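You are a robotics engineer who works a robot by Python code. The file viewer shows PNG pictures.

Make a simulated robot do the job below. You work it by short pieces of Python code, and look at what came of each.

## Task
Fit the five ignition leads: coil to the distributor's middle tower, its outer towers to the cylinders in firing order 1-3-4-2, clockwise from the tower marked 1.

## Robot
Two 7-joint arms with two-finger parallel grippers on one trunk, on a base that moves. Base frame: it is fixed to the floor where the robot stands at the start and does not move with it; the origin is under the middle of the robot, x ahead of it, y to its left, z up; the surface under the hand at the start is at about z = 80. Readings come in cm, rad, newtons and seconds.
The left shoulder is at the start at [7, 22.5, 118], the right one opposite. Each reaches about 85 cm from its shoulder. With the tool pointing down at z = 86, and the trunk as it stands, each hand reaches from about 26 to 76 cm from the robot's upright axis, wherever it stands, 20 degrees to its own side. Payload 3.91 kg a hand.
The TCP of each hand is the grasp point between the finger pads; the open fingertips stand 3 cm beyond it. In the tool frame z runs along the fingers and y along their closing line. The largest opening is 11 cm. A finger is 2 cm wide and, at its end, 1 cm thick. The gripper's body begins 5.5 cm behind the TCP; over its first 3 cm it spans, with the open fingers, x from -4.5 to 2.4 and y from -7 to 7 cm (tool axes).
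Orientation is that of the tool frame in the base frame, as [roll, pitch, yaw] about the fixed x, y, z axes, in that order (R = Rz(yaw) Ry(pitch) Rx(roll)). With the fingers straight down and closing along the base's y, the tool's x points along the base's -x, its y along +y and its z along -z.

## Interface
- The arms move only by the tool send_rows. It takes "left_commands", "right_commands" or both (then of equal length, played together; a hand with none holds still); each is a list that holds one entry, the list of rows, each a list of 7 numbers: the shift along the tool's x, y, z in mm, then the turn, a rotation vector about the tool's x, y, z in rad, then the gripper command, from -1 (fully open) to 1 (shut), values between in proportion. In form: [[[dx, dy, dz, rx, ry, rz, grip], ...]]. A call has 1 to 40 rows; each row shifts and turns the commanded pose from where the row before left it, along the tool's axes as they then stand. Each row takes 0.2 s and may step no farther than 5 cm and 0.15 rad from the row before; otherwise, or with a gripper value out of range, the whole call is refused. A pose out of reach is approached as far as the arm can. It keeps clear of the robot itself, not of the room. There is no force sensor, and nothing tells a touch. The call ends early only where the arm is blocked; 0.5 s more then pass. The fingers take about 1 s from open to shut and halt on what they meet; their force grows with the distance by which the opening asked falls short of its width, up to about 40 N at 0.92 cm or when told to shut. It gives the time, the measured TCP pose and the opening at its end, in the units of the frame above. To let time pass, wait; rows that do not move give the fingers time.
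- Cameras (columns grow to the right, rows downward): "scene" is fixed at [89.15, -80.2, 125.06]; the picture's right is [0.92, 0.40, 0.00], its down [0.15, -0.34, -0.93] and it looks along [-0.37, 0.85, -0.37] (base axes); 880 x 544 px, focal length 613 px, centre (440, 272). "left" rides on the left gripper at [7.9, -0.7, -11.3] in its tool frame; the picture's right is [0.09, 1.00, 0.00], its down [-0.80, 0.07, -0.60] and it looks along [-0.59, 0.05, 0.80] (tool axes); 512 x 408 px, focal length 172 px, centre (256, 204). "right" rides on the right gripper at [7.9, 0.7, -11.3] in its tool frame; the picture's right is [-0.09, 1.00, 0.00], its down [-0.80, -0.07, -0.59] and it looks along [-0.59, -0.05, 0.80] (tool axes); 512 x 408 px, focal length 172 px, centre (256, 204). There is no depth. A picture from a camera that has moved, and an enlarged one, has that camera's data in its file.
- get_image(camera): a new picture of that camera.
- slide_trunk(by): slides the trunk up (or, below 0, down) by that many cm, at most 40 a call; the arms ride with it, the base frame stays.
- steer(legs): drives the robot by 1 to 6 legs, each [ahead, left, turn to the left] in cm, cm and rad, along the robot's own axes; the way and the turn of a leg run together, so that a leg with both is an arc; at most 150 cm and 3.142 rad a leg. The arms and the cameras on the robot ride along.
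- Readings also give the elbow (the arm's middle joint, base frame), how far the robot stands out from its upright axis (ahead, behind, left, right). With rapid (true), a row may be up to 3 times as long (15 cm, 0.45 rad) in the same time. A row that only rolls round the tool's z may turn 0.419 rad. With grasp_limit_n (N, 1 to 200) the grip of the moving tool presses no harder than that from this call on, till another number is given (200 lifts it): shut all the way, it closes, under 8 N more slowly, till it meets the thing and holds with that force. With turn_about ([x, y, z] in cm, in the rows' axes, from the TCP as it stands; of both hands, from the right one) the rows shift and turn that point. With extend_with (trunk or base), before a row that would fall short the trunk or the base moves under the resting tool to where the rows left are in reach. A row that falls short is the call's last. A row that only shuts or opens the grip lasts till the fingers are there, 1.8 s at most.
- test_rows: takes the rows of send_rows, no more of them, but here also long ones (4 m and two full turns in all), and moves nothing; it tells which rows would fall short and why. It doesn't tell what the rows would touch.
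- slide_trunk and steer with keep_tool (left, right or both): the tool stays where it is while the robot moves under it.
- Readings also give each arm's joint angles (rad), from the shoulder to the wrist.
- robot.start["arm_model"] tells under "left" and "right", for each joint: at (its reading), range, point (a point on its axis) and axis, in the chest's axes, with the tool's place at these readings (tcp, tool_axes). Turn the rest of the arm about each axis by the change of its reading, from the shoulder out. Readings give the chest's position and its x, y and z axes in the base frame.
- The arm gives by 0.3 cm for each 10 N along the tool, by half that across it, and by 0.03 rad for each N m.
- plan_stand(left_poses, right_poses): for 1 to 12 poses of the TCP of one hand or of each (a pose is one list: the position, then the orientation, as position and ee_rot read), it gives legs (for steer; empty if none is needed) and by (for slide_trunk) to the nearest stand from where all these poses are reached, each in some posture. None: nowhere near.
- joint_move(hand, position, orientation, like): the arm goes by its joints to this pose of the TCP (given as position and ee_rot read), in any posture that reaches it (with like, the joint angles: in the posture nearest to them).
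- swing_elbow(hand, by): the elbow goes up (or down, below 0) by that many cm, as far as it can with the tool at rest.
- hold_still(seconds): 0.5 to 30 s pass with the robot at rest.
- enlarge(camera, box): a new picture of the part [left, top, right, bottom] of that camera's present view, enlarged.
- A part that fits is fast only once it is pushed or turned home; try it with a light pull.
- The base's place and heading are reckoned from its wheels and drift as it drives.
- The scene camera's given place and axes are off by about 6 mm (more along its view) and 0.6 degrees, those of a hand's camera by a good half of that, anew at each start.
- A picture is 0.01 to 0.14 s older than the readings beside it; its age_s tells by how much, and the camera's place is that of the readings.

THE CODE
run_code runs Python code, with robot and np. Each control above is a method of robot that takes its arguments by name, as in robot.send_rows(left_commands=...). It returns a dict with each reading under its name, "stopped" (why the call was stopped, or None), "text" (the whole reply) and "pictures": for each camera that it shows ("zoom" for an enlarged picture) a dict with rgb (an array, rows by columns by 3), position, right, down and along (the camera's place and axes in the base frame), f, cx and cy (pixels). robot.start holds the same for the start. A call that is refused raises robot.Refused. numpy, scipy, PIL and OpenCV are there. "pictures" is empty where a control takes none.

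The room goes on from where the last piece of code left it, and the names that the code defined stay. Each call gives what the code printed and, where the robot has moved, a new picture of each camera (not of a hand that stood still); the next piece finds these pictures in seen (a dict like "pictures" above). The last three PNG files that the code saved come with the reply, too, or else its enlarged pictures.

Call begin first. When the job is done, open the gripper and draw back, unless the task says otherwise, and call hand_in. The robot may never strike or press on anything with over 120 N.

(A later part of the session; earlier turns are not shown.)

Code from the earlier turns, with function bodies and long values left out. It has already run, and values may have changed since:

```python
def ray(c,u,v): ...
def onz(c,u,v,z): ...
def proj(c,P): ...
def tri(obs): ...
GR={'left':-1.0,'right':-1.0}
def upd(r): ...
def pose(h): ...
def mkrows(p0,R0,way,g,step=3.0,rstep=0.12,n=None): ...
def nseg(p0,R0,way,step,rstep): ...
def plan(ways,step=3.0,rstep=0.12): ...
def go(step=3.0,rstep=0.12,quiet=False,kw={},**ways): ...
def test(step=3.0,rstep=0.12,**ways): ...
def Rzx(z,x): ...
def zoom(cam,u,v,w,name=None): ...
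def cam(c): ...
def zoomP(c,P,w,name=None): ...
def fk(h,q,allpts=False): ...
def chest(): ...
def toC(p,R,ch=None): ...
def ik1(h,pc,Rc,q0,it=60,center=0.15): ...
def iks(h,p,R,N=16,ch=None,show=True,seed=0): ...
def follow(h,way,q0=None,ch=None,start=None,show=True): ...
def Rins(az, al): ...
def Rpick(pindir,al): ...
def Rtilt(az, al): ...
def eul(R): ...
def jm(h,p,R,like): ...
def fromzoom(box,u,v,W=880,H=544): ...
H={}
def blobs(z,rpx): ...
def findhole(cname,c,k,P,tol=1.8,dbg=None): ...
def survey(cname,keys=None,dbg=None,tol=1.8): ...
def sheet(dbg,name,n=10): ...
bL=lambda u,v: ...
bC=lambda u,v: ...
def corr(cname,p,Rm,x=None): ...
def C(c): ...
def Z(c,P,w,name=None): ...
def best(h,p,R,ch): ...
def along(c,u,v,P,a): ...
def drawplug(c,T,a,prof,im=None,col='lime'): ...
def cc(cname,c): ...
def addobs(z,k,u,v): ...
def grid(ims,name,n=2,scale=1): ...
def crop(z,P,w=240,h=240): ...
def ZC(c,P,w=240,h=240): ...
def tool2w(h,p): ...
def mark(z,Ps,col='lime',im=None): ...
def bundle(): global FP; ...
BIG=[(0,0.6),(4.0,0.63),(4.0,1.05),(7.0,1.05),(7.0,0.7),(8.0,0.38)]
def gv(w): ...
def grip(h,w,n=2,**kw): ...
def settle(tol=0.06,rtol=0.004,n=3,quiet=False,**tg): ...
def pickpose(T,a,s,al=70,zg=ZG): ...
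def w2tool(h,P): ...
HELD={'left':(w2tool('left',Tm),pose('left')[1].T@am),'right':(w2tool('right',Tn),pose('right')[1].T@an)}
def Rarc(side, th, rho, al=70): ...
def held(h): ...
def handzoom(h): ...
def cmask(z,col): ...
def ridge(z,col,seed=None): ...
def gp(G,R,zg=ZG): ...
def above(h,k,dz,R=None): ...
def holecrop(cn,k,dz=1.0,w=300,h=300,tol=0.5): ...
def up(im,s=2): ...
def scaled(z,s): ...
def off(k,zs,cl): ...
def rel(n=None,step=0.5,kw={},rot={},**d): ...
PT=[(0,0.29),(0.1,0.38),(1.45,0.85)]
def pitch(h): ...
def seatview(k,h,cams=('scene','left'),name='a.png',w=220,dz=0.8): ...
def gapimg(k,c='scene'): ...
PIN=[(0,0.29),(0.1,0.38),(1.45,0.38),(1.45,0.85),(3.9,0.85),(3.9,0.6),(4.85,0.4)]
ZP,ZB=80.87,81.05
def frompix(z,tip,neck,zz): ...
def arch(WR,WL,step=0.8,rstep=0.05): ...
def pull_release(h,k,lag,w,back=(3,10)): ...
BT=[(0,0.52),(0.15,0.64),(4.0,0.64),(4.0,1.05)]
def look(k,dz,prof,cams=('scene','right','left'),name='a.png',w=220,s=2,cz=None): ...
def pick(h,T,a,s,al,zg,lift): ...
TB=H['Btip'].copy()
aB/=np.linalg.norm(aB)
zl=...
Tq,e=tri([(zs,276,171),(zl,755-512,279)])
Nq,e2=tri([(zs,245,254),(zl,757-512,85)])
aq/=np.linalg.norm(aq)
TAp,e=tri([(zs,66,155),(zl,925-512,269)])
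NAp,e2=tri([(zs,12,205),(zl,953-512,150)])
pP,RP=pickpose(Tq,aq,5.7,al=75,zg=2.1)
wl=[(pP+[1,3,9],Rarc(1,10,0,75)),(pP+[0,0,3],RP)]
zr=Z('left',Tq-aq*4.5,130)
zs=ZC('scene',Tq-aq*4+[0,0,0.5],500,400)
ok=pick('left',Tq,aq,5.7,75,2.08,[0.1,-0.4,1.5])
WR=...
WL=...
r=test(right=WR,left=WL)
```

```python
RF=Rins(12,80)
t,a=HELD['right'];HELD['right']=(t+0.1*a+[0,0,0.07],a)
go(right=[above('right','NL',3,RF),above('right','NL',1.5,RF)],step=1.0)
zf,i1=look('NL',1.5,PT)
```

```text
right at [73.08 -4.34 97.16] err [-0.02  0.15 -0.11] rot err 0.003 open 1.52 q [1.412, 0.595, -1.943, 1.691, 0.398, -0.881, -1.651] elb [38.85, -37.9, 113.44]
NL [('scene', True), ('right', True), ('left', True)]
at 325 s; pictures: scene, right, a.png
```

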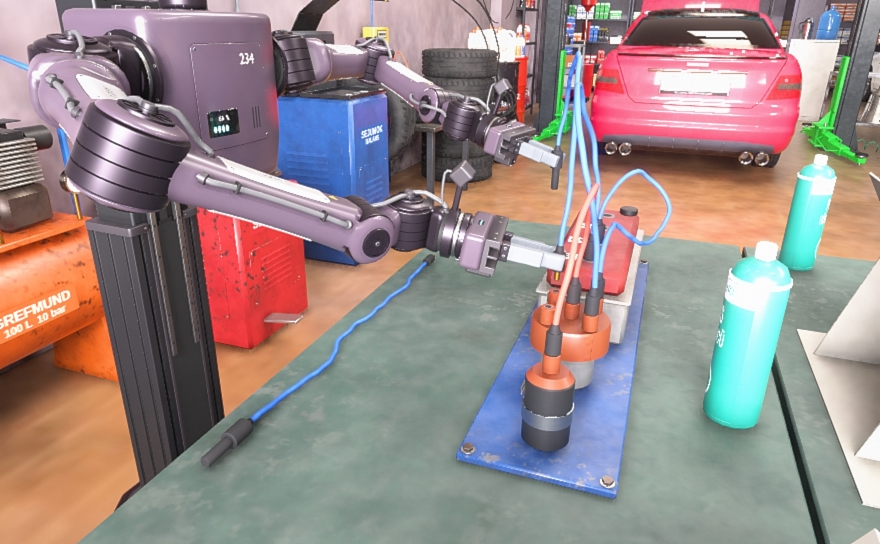

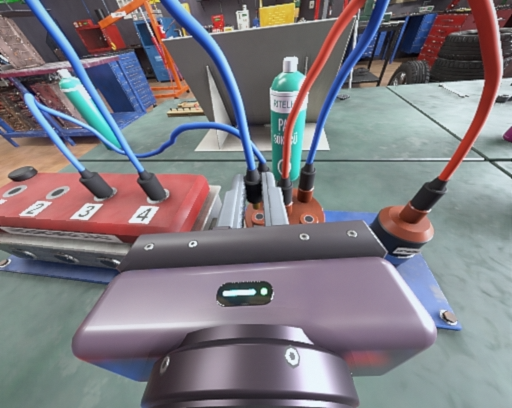

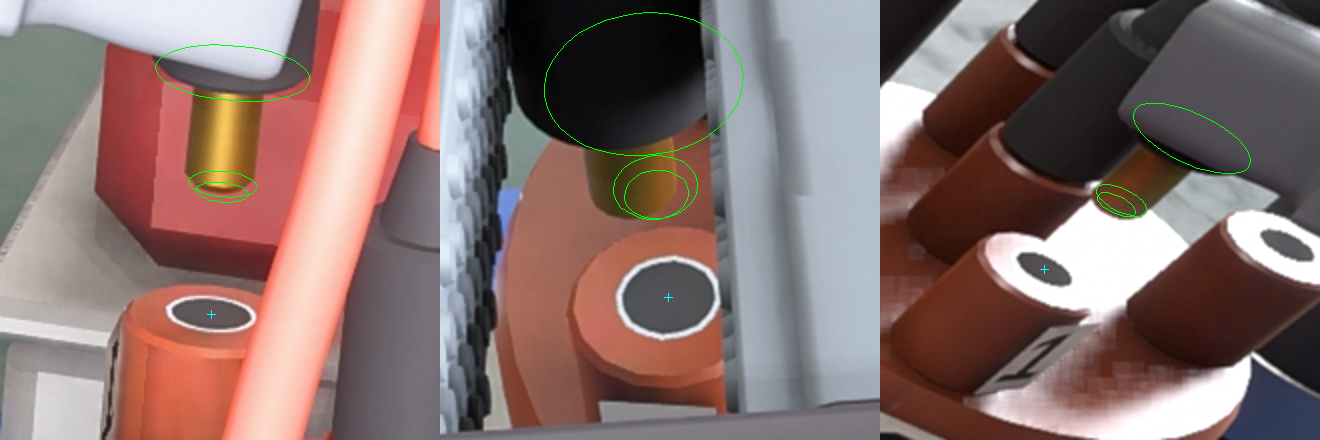

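```python
o=off('NL',zf,[(219,185),(193,194),(236,206)])
rel(right=np.array([0,-0.04,0.5])-o)
zf,i1=look('NL',0.5,PT)
```

```text
NL tip - hole [-0.08  0.17  1.55] [0.03, 0.03, 0.03]
right moved [-0.06 -0.25 -0.96] to [73.02 -4.59 96.2 ] open 1.52 
NL [('scene', True), ('right', True), ('left', True)]
at 326 s; pictures: scene, right, a.png
```

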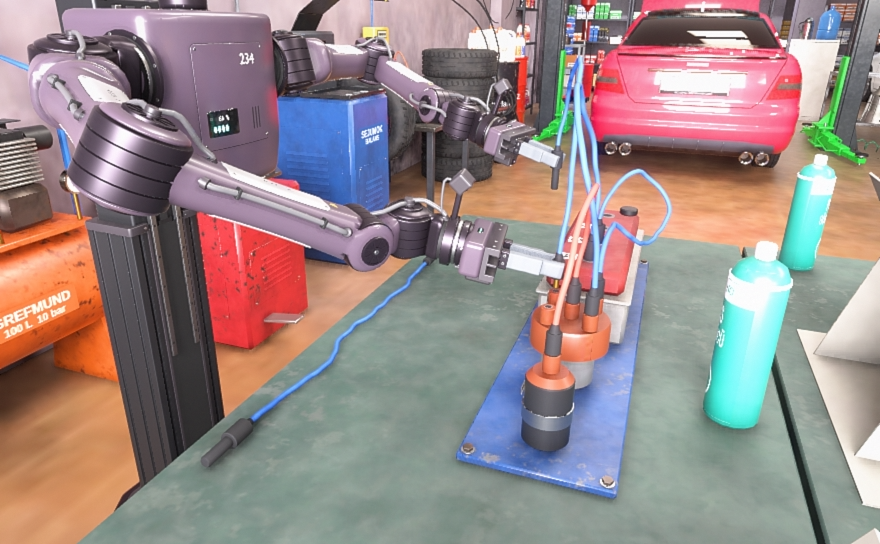

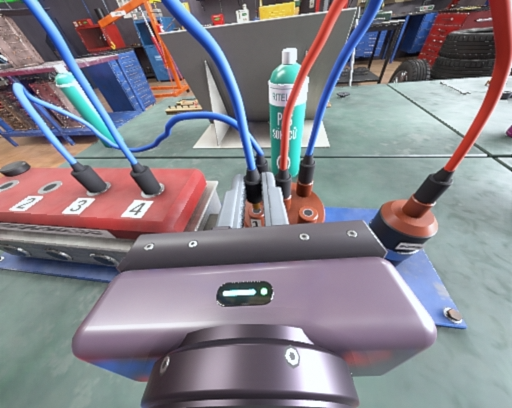

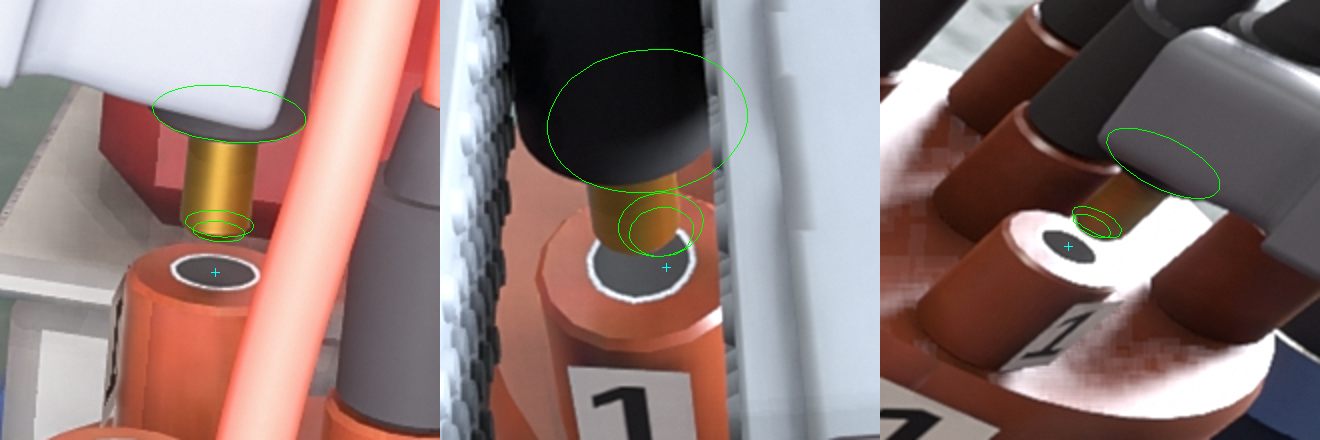

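```python
rel(right=[0.05,0,-0.3],n=2)
rel(right=[0,0,-0.95],n=5);print(pitch('right'))
seatview('NL','right',cams=('scene','left'))
```

```text
right moved [ 0.17 -0.01 -0.23] to [73.19 -4.6  95.97] open 1.52 
right moved [ 0.08  0.02 -0.73] to [73.27 -4.58 95.24] open 1.52 
80.15725292458224
at 328 s; pictures: scene, right, a.png
```

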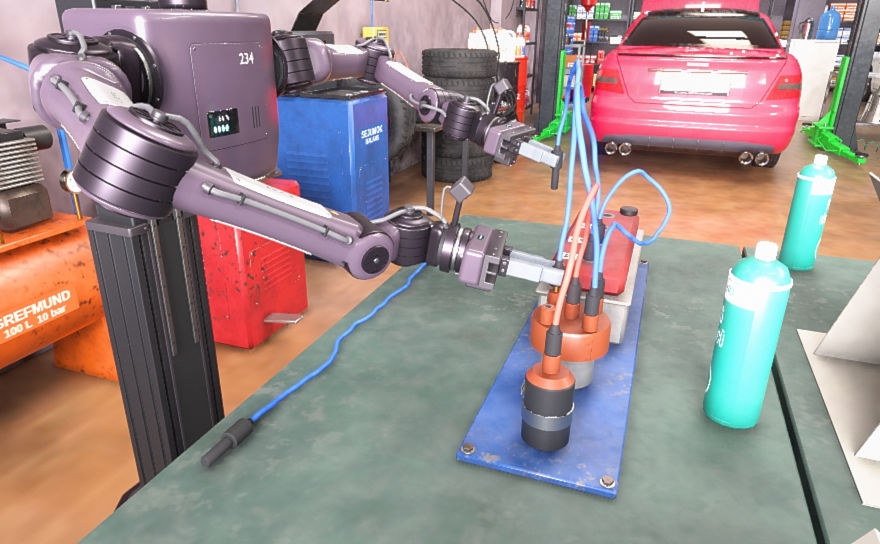

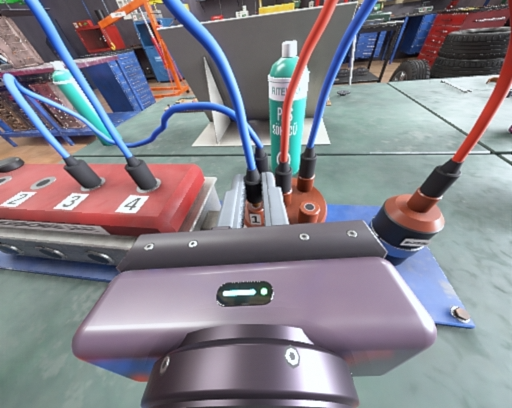

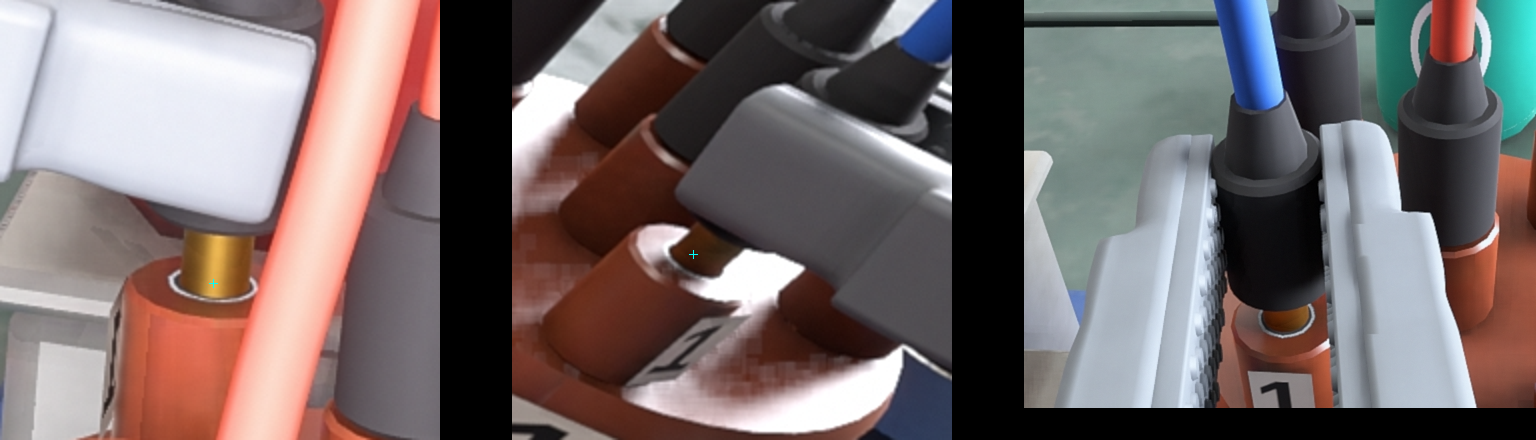

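```python
rel(right=[0,0,-1.6],n=10);print(pitch('right'))
seatview('NL','right',cams=('scene','left'))
```

```text
right moved [-0.3   0.03 -1.04] to [72.97 -4.55 94.2 ] open 1.52 
80.96572483753786
at 330 s; pictures: scene, right, a.png
```

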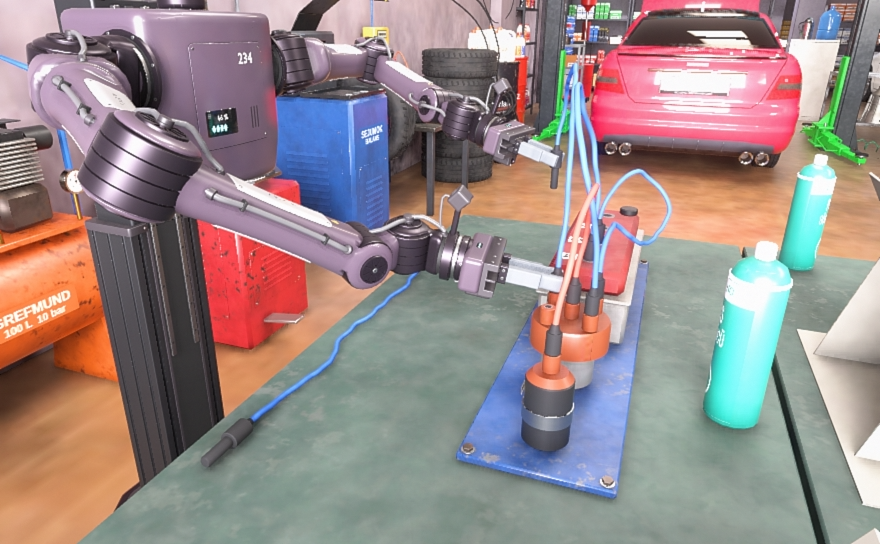

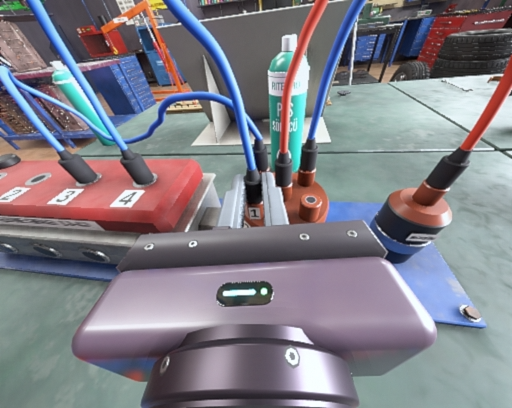

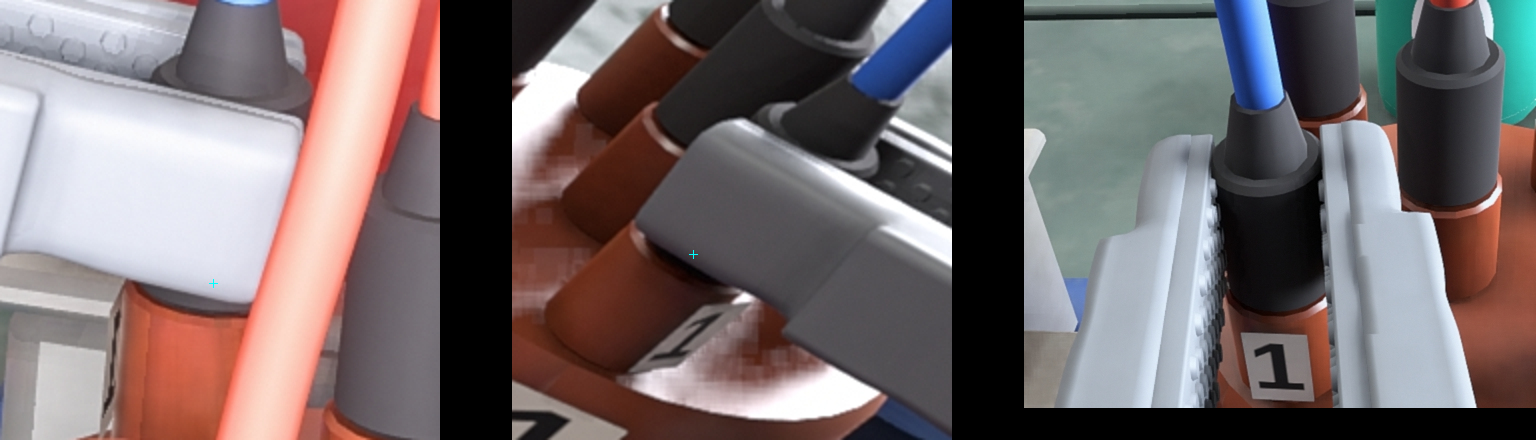

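```python
pull_release('right','NL',0.9,2.4,back=(4,13))
GR['right']=-1.0
RC=Rins(-8,75)
wl=[(above('left','c1',4,RC)[0]+[-4,0.5,1],RC),above('left','c1',1.5,RC)]
follow('left',wl);go(left=wl,step=1.0)
wr=[([61,10,100],Rins(55,68))];follow('right',wr);go(right=wr)
zf,i1=look('c1',1.5,BT,w=400,s=1,cz=2.5,name='b.png')
```

```text
right moved [0.14 0.04 0.08] to [73.11 -4.51 94.28] open 1.52 
79.69849651039561
right moved [ 0.   -0.01  0.  ] to [73.11 -4.52 94.28] open 1.52 
right opening 2.43 None
right at [60.67 -7.43 99.45] err [-0.   -0.15 -0.09] rot err 0.002 open 2.43 q [1.477, 0.757, -2.189, 2.135, 0.934, -1.04, -2.08] elb [35.9, -41.95, 115.68]
   left [ 69.85  36.67 103.38] worst err 0.00 minmargin 0.48 [ 1.56  1.44 -1.85  1.86  0.02 -0.29 -1.58] elbow [ 19.39  52.08 117.95]
   left [73.85 36.17 99.88] worst err 0.00 minmargin 0.74 [ 1.4   1.28 -1.76  1.68  0.1  -0.26 -1.59] elbow [ 23.77  50.78 116.44]
left at [73.74 36.21 99.9 ] err [-0.11  0.04  0.02] rot err 0.009 open 1.91 q [1.695, 1.276, -2.091, 1.707, 0.134, -0.271, -1.52] elb [24.18, 50.69, 118.67]
   right [ 61.  10. 100.] worst err 0.00 minmargin 0.37 [ 1.37  0.6  -1.61  1.86 -0.24 -0.34 -1.66] elbow [ 38.82 -37.74 112.88]
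right at [ 60.97  10.22 100.09] err [-0.03  0.22  0.09] rot err 0.006 open 10.99 q [1.562, 0.574, -1.841, 1.874, -0.115, -0.339, -1.536] elb [39.48, -37.44, 117.37]
c1 [('scene', True), ('right', True), ('left', False)]
at 342 s; pictures: scene, right, left, a.png, b.png
```

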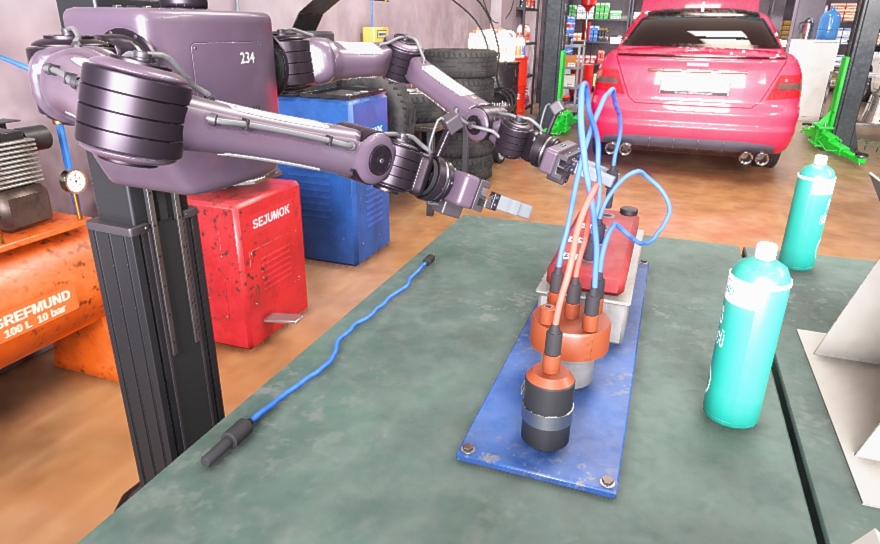

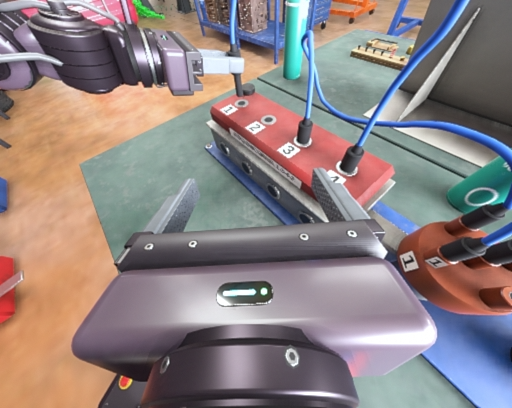

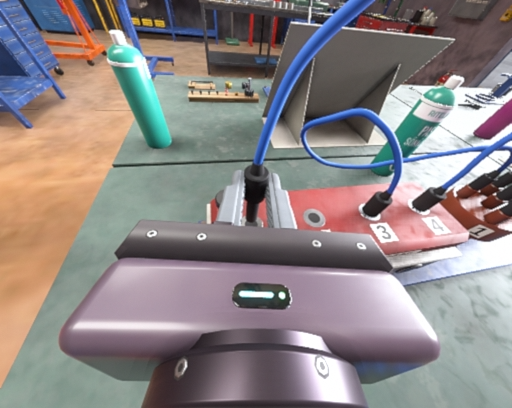

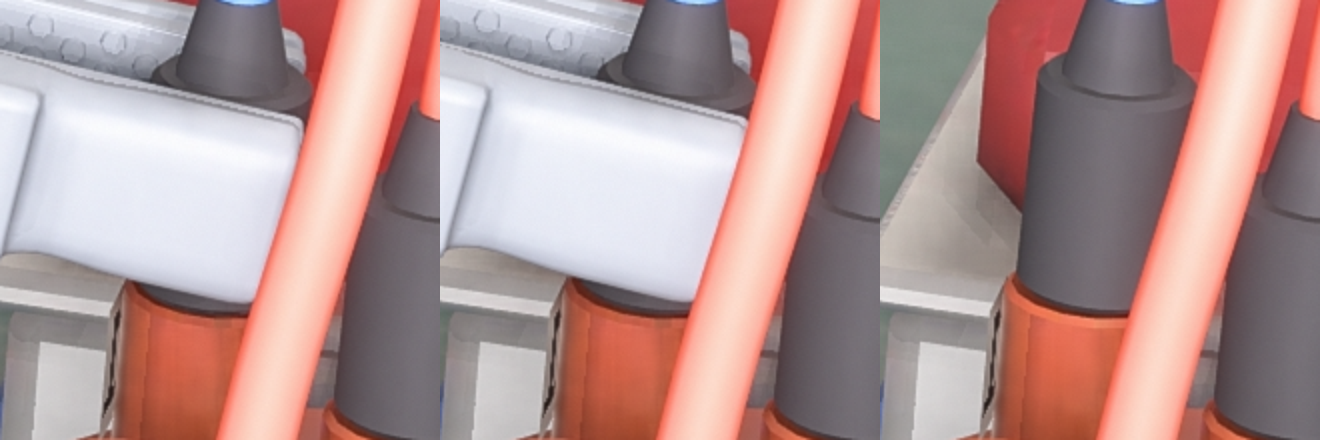

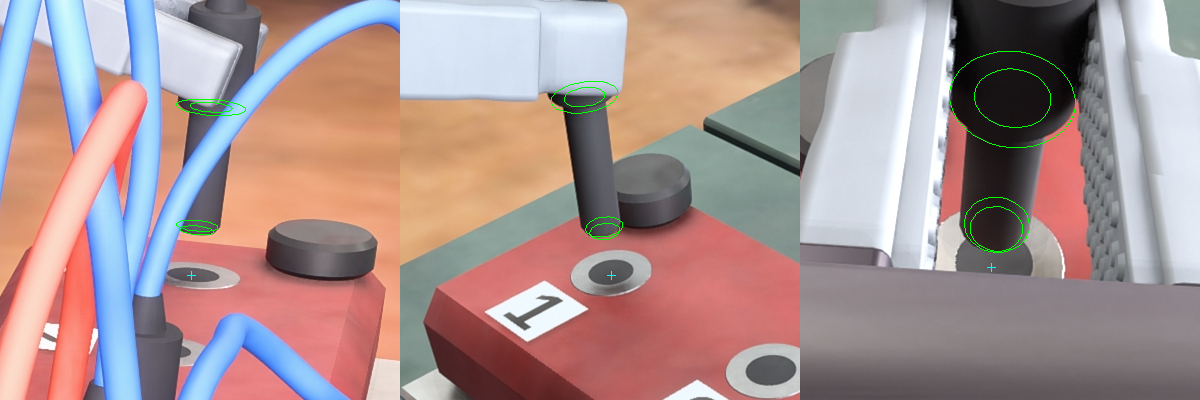

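```python
rel(left=[0.03,-0.03,-1.0])
zf,i1=look('c1',0.5,BT,w=200,s=2,cz=0.8)
```

```text
left moved [ 0.21 -0.07 -0.99] to [73.98 36.16 98.88] open 1.91 
c1 [('scene', True), ('right', False), ('left', False)]
at 344 s; pictures: scene, left, a.png
```

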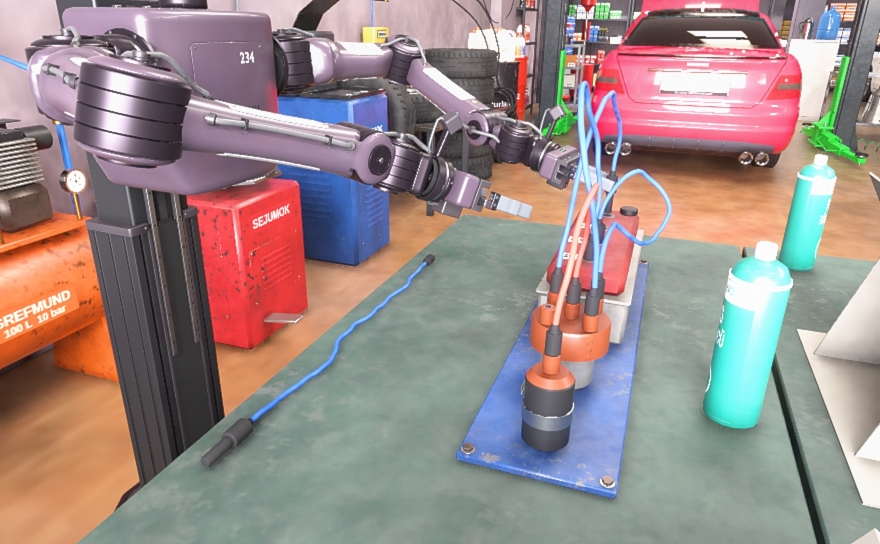

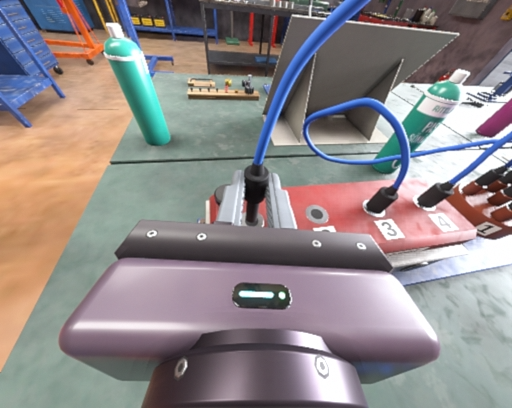

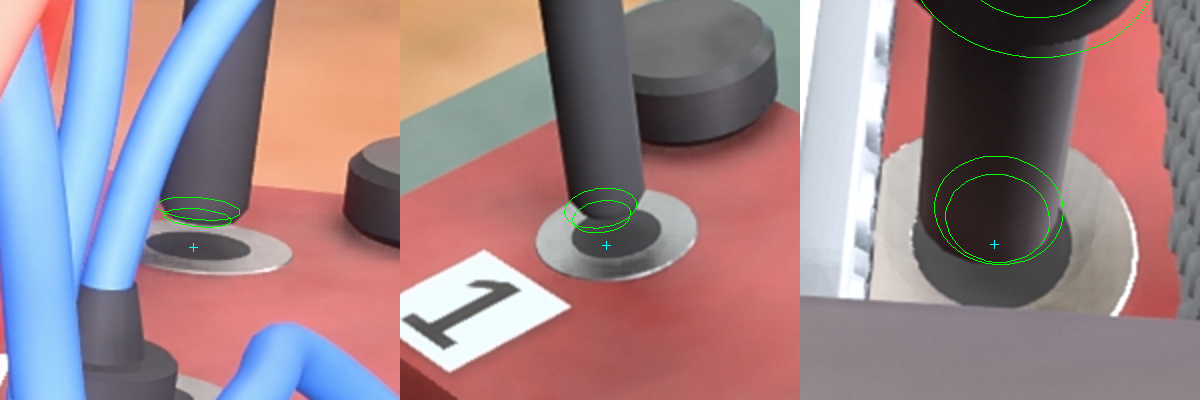

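```python
print(pitch('left'))
rel(left=[0,-0.1,-0.3],n=2)
rel(left=[0,0,-2.15],n=9);print(pitch('left'))
seatview('c1','left',cams=('scene','right'),dz=1.5)
```

```text
74.77170991736493
left moved [-0.2  -0.12 -0.32] to [73.78 36.04 98.56] open 1.91 
left moved [ 0.1  -0.03 -1.8 ] to [73.88 36.01 96.76] open 1.91 
75.34404676196105
at 347 s; pictures: scene, left, a.png
```

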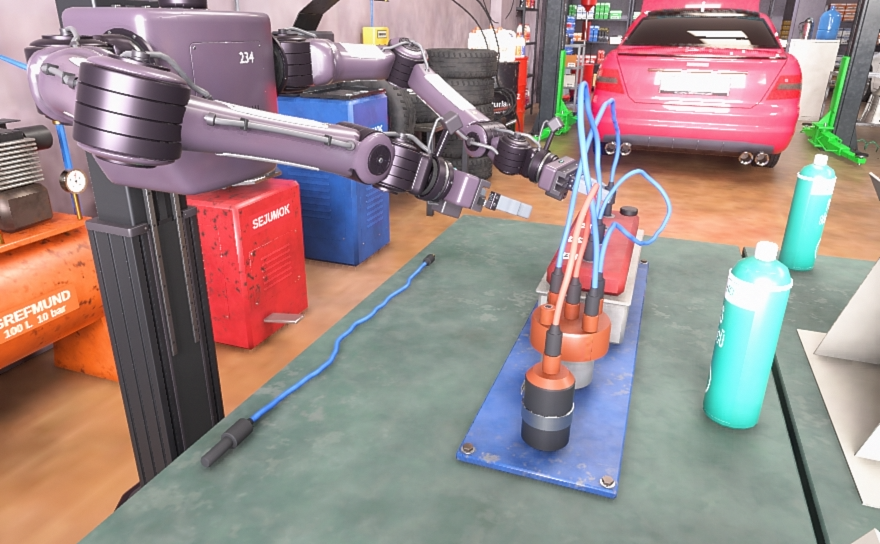

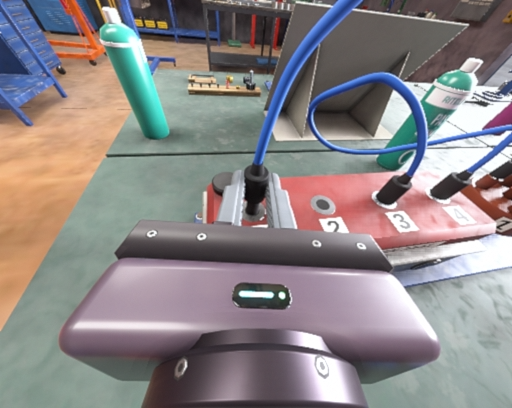

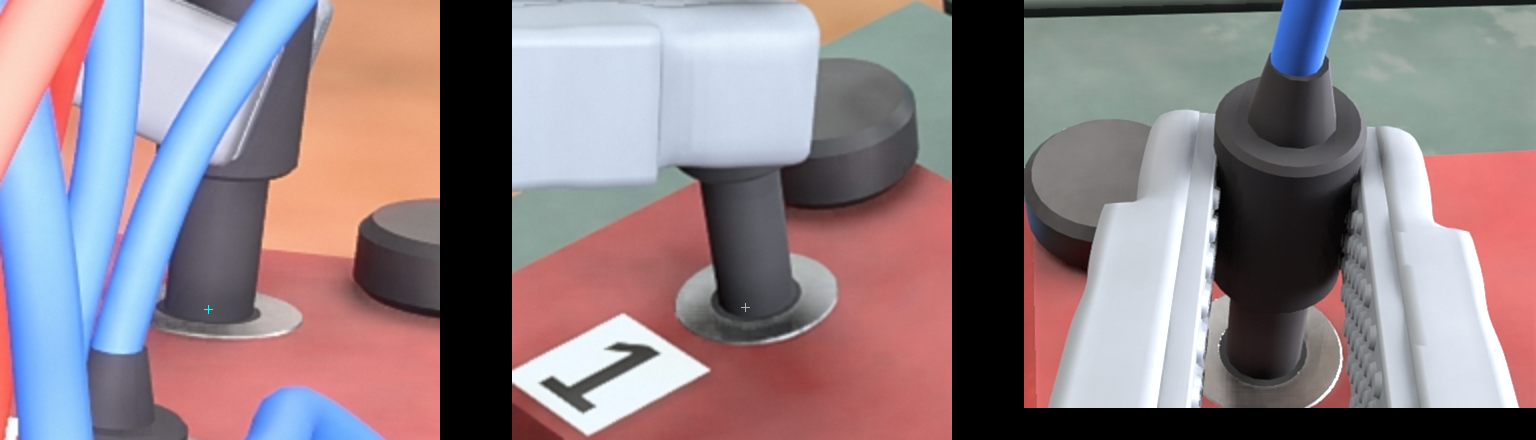

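```python
rel(left=[0,0,-3.05],n=14);print(pitch('left'))
rel(left=[0,0,-0.2],n=2)
seatview('c1','left',cams=('scene','right'),dz=0.8)
```

```text
left moved [-0.09  0.01 -2.47] to [73.79 36.02 94.29] open 1.91 
75.5158399975463
left moved [0. 0. 0.] to [73.79 36.02 94.29] open 1.91
at 350 s; pictures: scene, left, a.png
```

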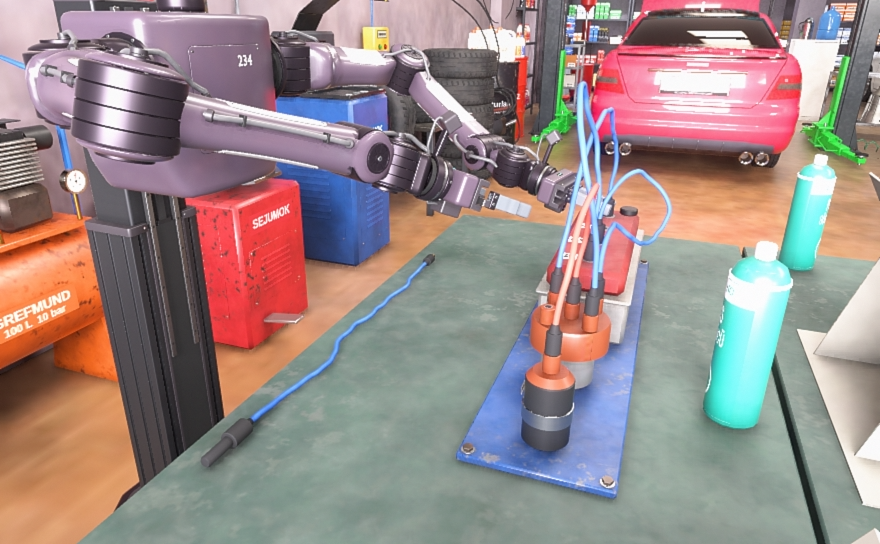

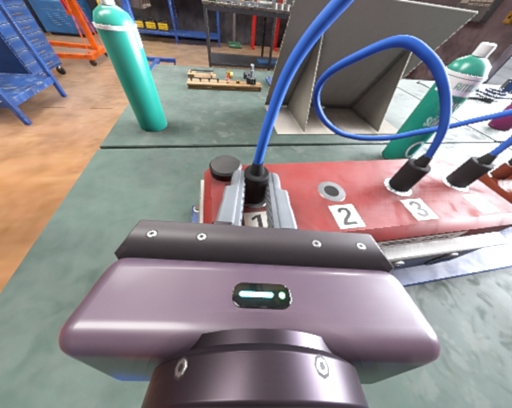

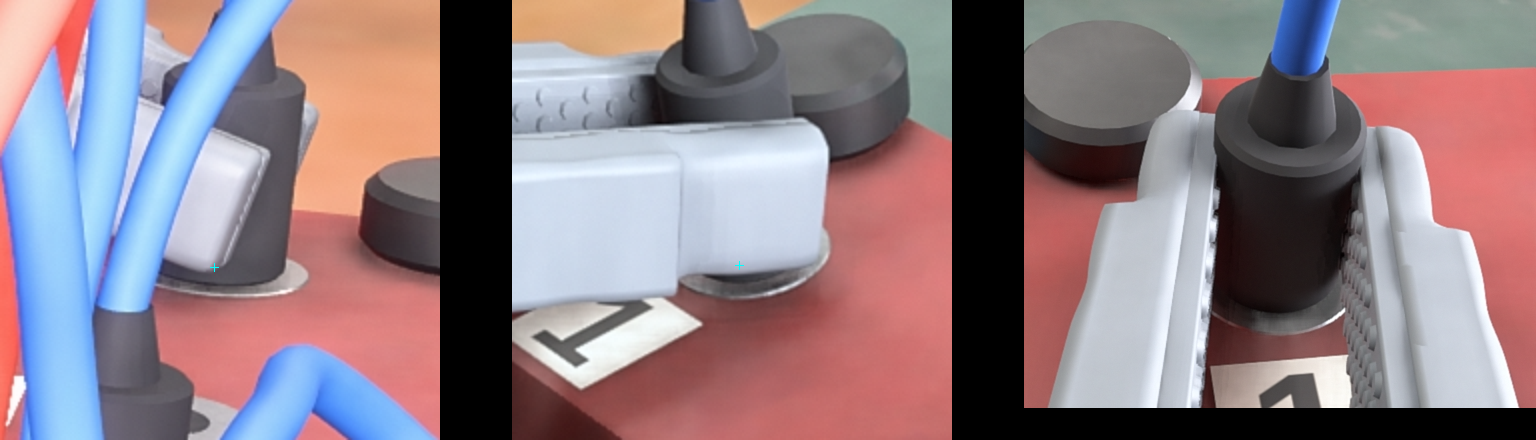

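```python
pull_release('left','c1',1.1,3.2,back=(3,13))
TAp[2]=ZP;aAp=TAp-NAp;aAp[2]=0;aAp/=np.linalg.norm(aAp);print(TAp,aAp)
pP,RP=pickpose(TAp,aAp,3.0,al=80,zg=2.2)
wl=[gp([52,33,100],Rarc(1,50,25,80)),(pP+[1,1,9],Rarc(1,10,0,80)),(pP+[0,0,3],RP)]
follow('left',wl+[(pP,RP)]);test(left=wl+[(pP,RP)])
wr=[gp([56,-14,102],Rarc(-1,60,25,70)),gp([52,-24,99],Rarc(-1,35,5,70))];follow('right',wr)
for az in (25,30,35):
    print(az,best('right',H['c2']+[0,0,1]-Rins(az,70)[:,2]*2.15,Rins(az,70),None),best('right',H['c2']+[0,0,8]-Rins(az,70)[:,2]*2.15,Rins(az,70),None))
```

```text
left moved [ 0.05 -0.01  0.03] to [73.84 36.01 94.32] open 1.91 
74.88558654131425
left moved [0.   0.   0.01] to [73.84 36.01 94.33] open 1.91 
left opening 3.2 None
left at [ 61.42  37.8  100.74] err [-0.09 -0.03  0.13] rot err 0.002 open 3.2 q [1.606, 1.721, -1.991, 2.114, 0.113, -0.265, -1.714] elb [10.74, 52.1, 117.17]
[42.46 29.6  80.87] [-0.04  1.    0.  ]
   left [ 50.98  34.4  101.73] worst err 0.00 minmargin 0.40 [ 1.26  1.75 -1.2   2.03 -0.92  0.51 -2.4 ] elbow [ 10.49  52.51 119.52]
   left [43.58 27.22 92.04] worst err 4.40 minmargin 0.00 [ 1.74  1.2  -1.73  2.2  -1.47  0.05 -2.14] elbow [ 26.16  49.88 119.58]
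   left [42.58 26.22 86.04] worst err 0.66 minmargin 0.00 [ 1.8   0.97 -2.06  2.18 -1.42 -0.12 -1.92] elbow [ 31.73  46.37 121.07]
   left [42.58 26.22 83.04] worst err 0.00 minmargin 0.12 [ 1.74  0.94 -2.1   2.14 -1.35 -0.19 -1.94] elbow [ 32.45  45.92 119.97]
21 every row is in reach
   right [ 55.03 -15.39 103.77] worst err 0.00 minmargin 0.36 [ 1.72  1.27 -1.56  2.15 -0.91  0.15 -1.86] elbow [ 24.17 -50.41 119.56]
   right [ 51.8  -24.63 101.36] worst err 0.00 minmargin 0.04 [ 1.97  1.14 -1.75  1.95 -1.43  0.34 -2.25] elbow [ 26.81 -48.8  123.11]
25 0.07123855832280246 0.1265118935458075
30 0.12089624088462553 0.17277361233598992
35 0.1595424476798713 0.21032149780722081
at 357 s; pictures: scene, left, a.png
```

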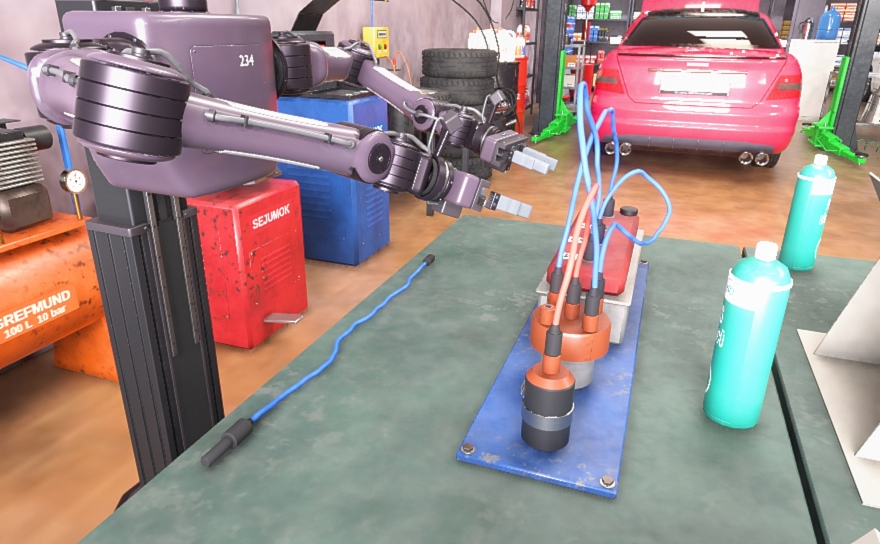

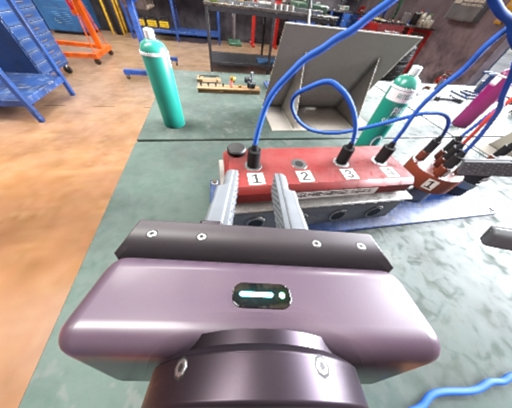

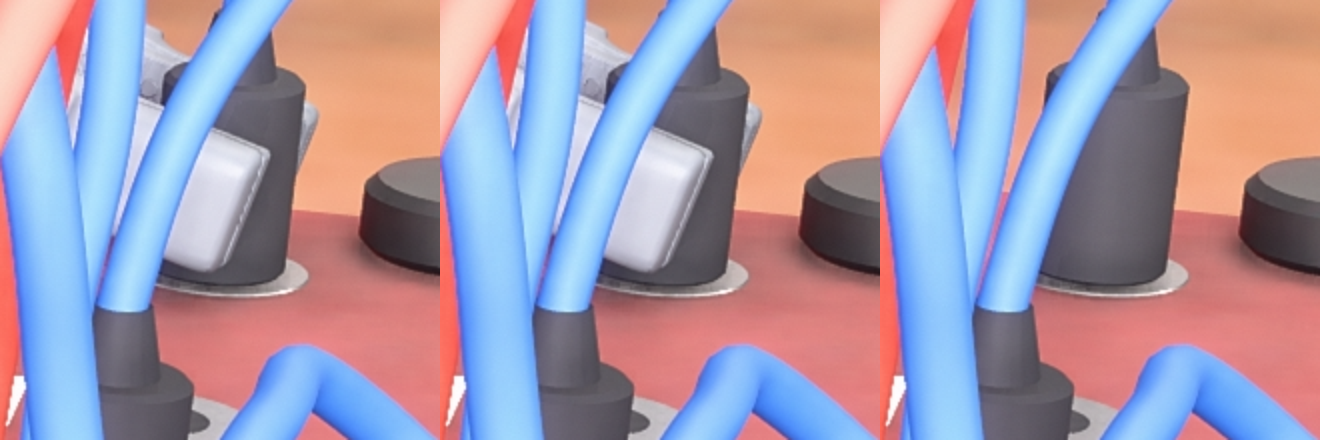

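```python
GR['right']=gv(3.6);GR['left']=gv(3.0)
wr=[gp([56,-14,102],Rarc(-1,60,25,70)),gp([54,-24,98],Rarc(-1,38,8,70))]
go(right=wr)
wl=[gp([52,33,99],Rarc(1,50,25,80)),(pP+[3,1,8],Rarc(1,20,5,80)),(pP+[0,0,2.5],RP)]
follow('left',wl);go(left=wl,step=2.5)
zr=Z('left',TAp-aAp*2.5,100);zs=ZC('scene',TAp-aAp*2+[0,0,0.5],500,400)
grid([drawplug(z,TAp,aAp,PIN) for z in (zs,zr)],'a.png')
```

```text
right at [ 53.82 -24.71 100.19] err [ 0.14  0.03 -0.12] rot err 0.010 open 3.6 q [2.124, 1.148, -2.002, 1.946, -1.227, 0.356, -2.229] elb [25.45, -49.13, 124.54]
   left [ 50.98  34.4  100.73] worst err 0.00 minmargin 0.41 [ 1.25  1.75 -1.23  2.02 -0.88  0.49 -2.42] elbow [ 10.48  52.39 119.76]
   left [45.58 27.22 91.04] worst err 0.00 minmargin 0.03 [ 1.25  1.33 -1.25  2.16 -1.43 -0.   -2.31] elbow [ 22.36  51.17 115.76]
   left [42.58 26.22 85.54] worst err 1.29 minmargin 0.00 [ 1.67  1.   -1.94  2.16 -1.47 -0.17 -1.94] elbow [ 31.39  46.66 119.19]
left at [42.77 26.46 85.3 ] err [ 0.19  0.24 -0.24] rot err 0.009 open 2.97 q [1.731, 0.998, -2.004, 2.175, -1.438, -0.166, -1.946] elb [31.08, 46.73, 120.03]
at 366 s; pictures: scene, right, left, a.png
```

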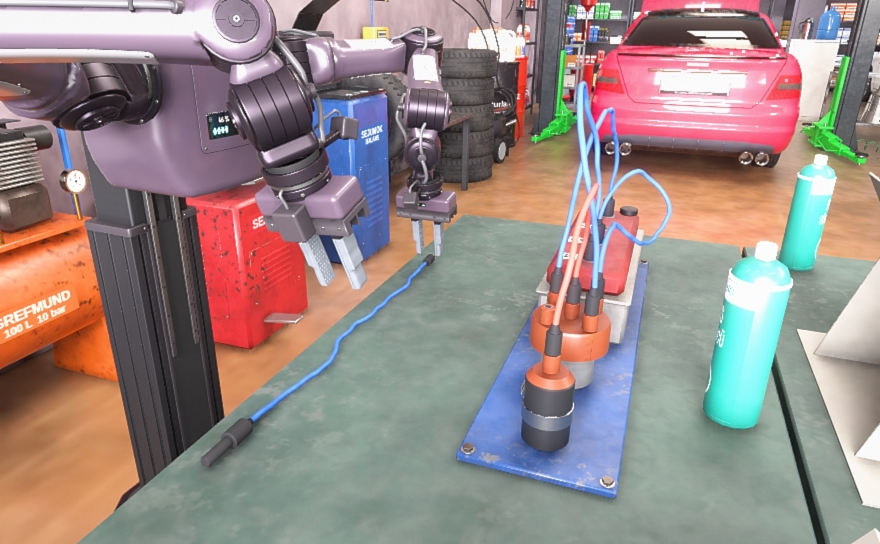

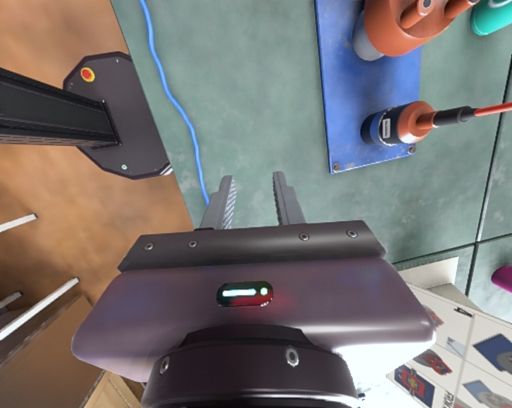

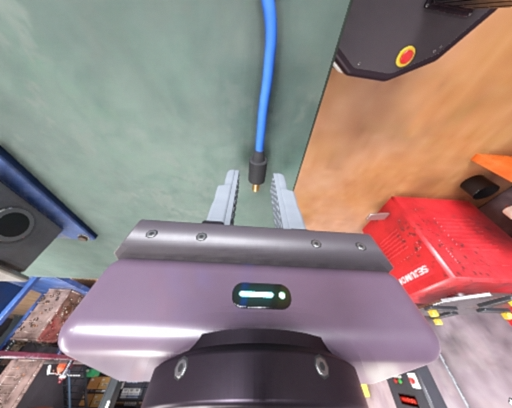

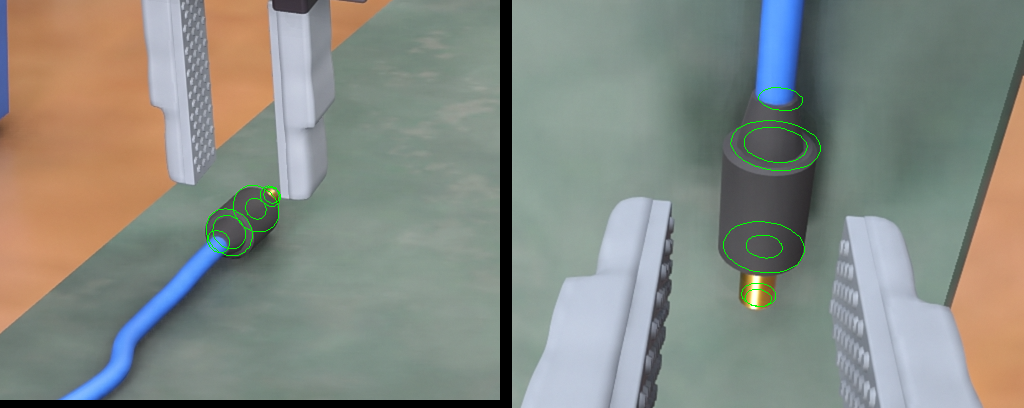

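```python
if pick('left',TAp,aAp,3.0,80,2.18,[0.3,0.3,1.5]):
    wl=[gp([50,31,87],Rarc(1,14,3,80),2.2),gp([57,34,94],Rarc(1,28,8,80),2.2)]
    follow('left',wl);go(left=wl,step=1.0,rstep=0.04)
    robot.hold_still(seconds=0.5)
    zl=Z('right',[49,-24,81],150);zs=ZC('scene',[49,-24,81],600,400);grid([zs,zl],'b.png')
```

```text
left at [42.57 26.28 84.4 ] err [-0.01  0.05  0.18] rot err 0.004 open 2.97 q [1.738, 0.977, -2.049, 2.168, -1.4, -0.178, -1.929] elb [31.39, 46.16, 120.15]
left moved [ 0.09 -0.26 -1.25] to [42.66 26.02 83.15] open 2.99 
left opening 1.56 None
(array([-2.95, -0.01,  2.74]), array([-0.98, -0.  ,  0.18])) [-3.07 -0.1   2.87]
left moved [0.22 0.36 1.32] to [42.72 26.44 84.48] open 1.56 
   left [49.89 31.15 89.19] worst err 0.00 minmargin 0.13 [ 1.84  1.2  -1.98  1.94 -1.31  0.05 -2.4 ] elbow [ 25.86  49.71 120.61]
   left [56.7  34.67 96.07] worst err 0.00 minmargin 0.16 [ 1.89  1.23 -1.88  1.65 -1.3   0.33 -2.63] elbow [ 25.03  50.   121.19]
left at [56.78 34.82 96.04] err [ 0.08  0.15 -0.03] rot err 0.004 open 1.55 q [1.976, 1.23, -1.97, 1.669, -1.271, 0.353, -2.615] elb [24.63, 50.09, 121.91]
at 376 s; pictures: scene, left, a.png, b.png
```

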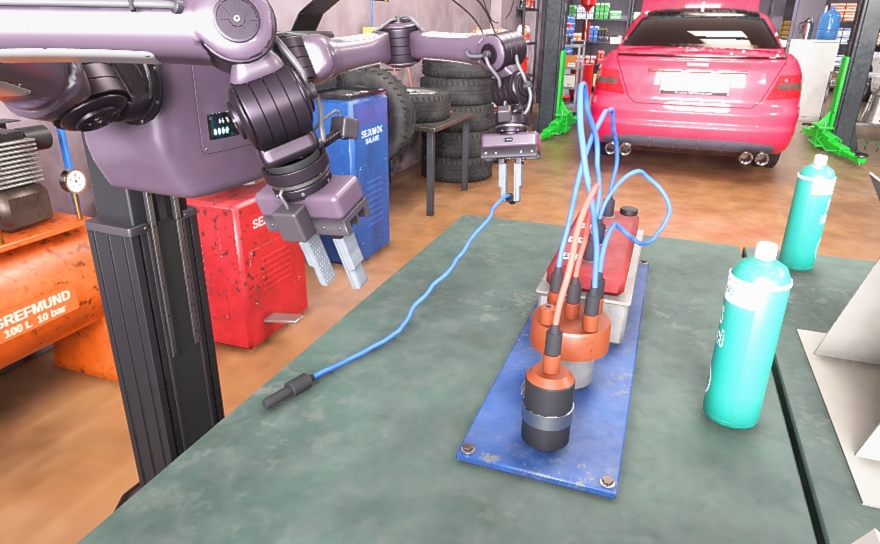

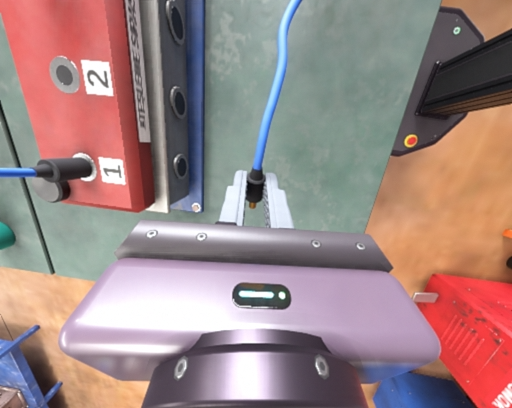

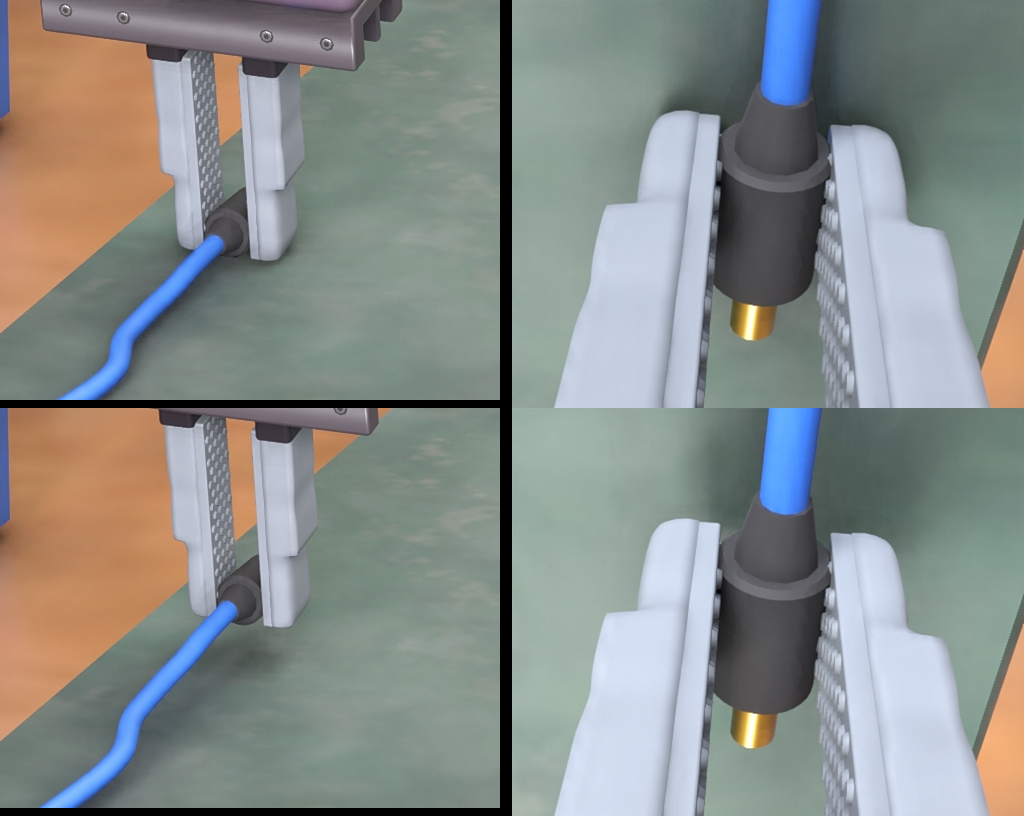

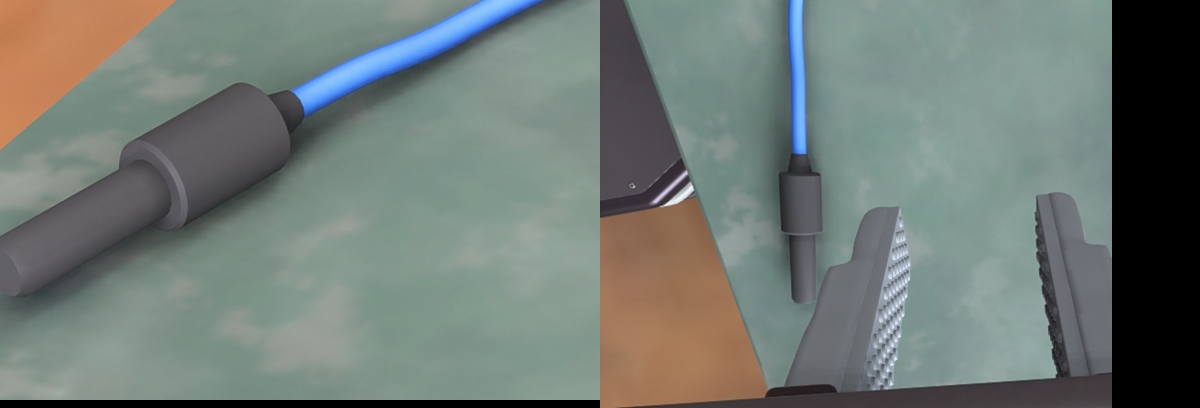

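```python
Tq,e=tri([(zs,6,272),(zl,803-600,302)]);Nq,e2=tri([(zs,297,104),(zl,799-600,154)]);aq=Tq-Nq;print(Tq,e,Nq,e2,np.linalg.norm(aq));aq[2]=0;aq/=np.linalg.norm(aq);Tq[2]=ZB;print(aq)
pP,RP=pickpose(Tq,aq,5.7,al=70,zg=2.15)
wr=[(pP+[3,0,9],Rarc(-1,15,0,70)),(pP+[0,0,2.5],RP)]
follow('right',wr+[(pP,RP)]);r=test(right=wr+[(pP,RP)])
if 'every row' in r['text']:
    go(right=wr,step=2.5)
    zr=Z('right',Tq-aq*4.5,130);zs=ZC('scene',Tq-aq*4+[0,0,0.5],500,400)
    grid([drawplug(z,Tq,aq,BIG) for z in (zs,zr)],'a.png')
```

```text
[ 44.86 -28.85  81.02] [0.05, 0.05] [ 46.76 -20.87  81.1 ] [0.05, 0.05] 8.207136459785852
[-0.23 -0.97  0.  ]
   right [ 49.35 -22.59  92.07] worst err 0.00 minmargin 0.12 [ 2.01  0.81 -2.1   2.   -1.35  0.15 -2.02] elbow [ 33.73 -43.04 126.32]
   right [ 46.35 -22.59  85.57] worst err 0.00 minmargin 0.10 [ 1.89  0.54 -2.23  1.95 -1.37  0.08 -1.6 ] elbow [ 39.09 -36.46 125.23]
   right [ 46.35 -22.59  83.07] worst err 0.00 minmargin 0.14 [ 1.84  0.52 -2.26  1.91 -1.32  0.04 -1.6 ] elbow [ 39.73 -35.91 123.86]
8 every row is in reach
right at [ 46.29 -22.66  85.61] err [-0.06 -0.07  0.04] rot err 0.009 open 3.6 q [1.944, 0.508, -2.295, 1.974, -1.316, 0.103, -1.571] elb [38.79, -36.01, 126.33]
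at 378 s; pictures: scene, right, a.png
```

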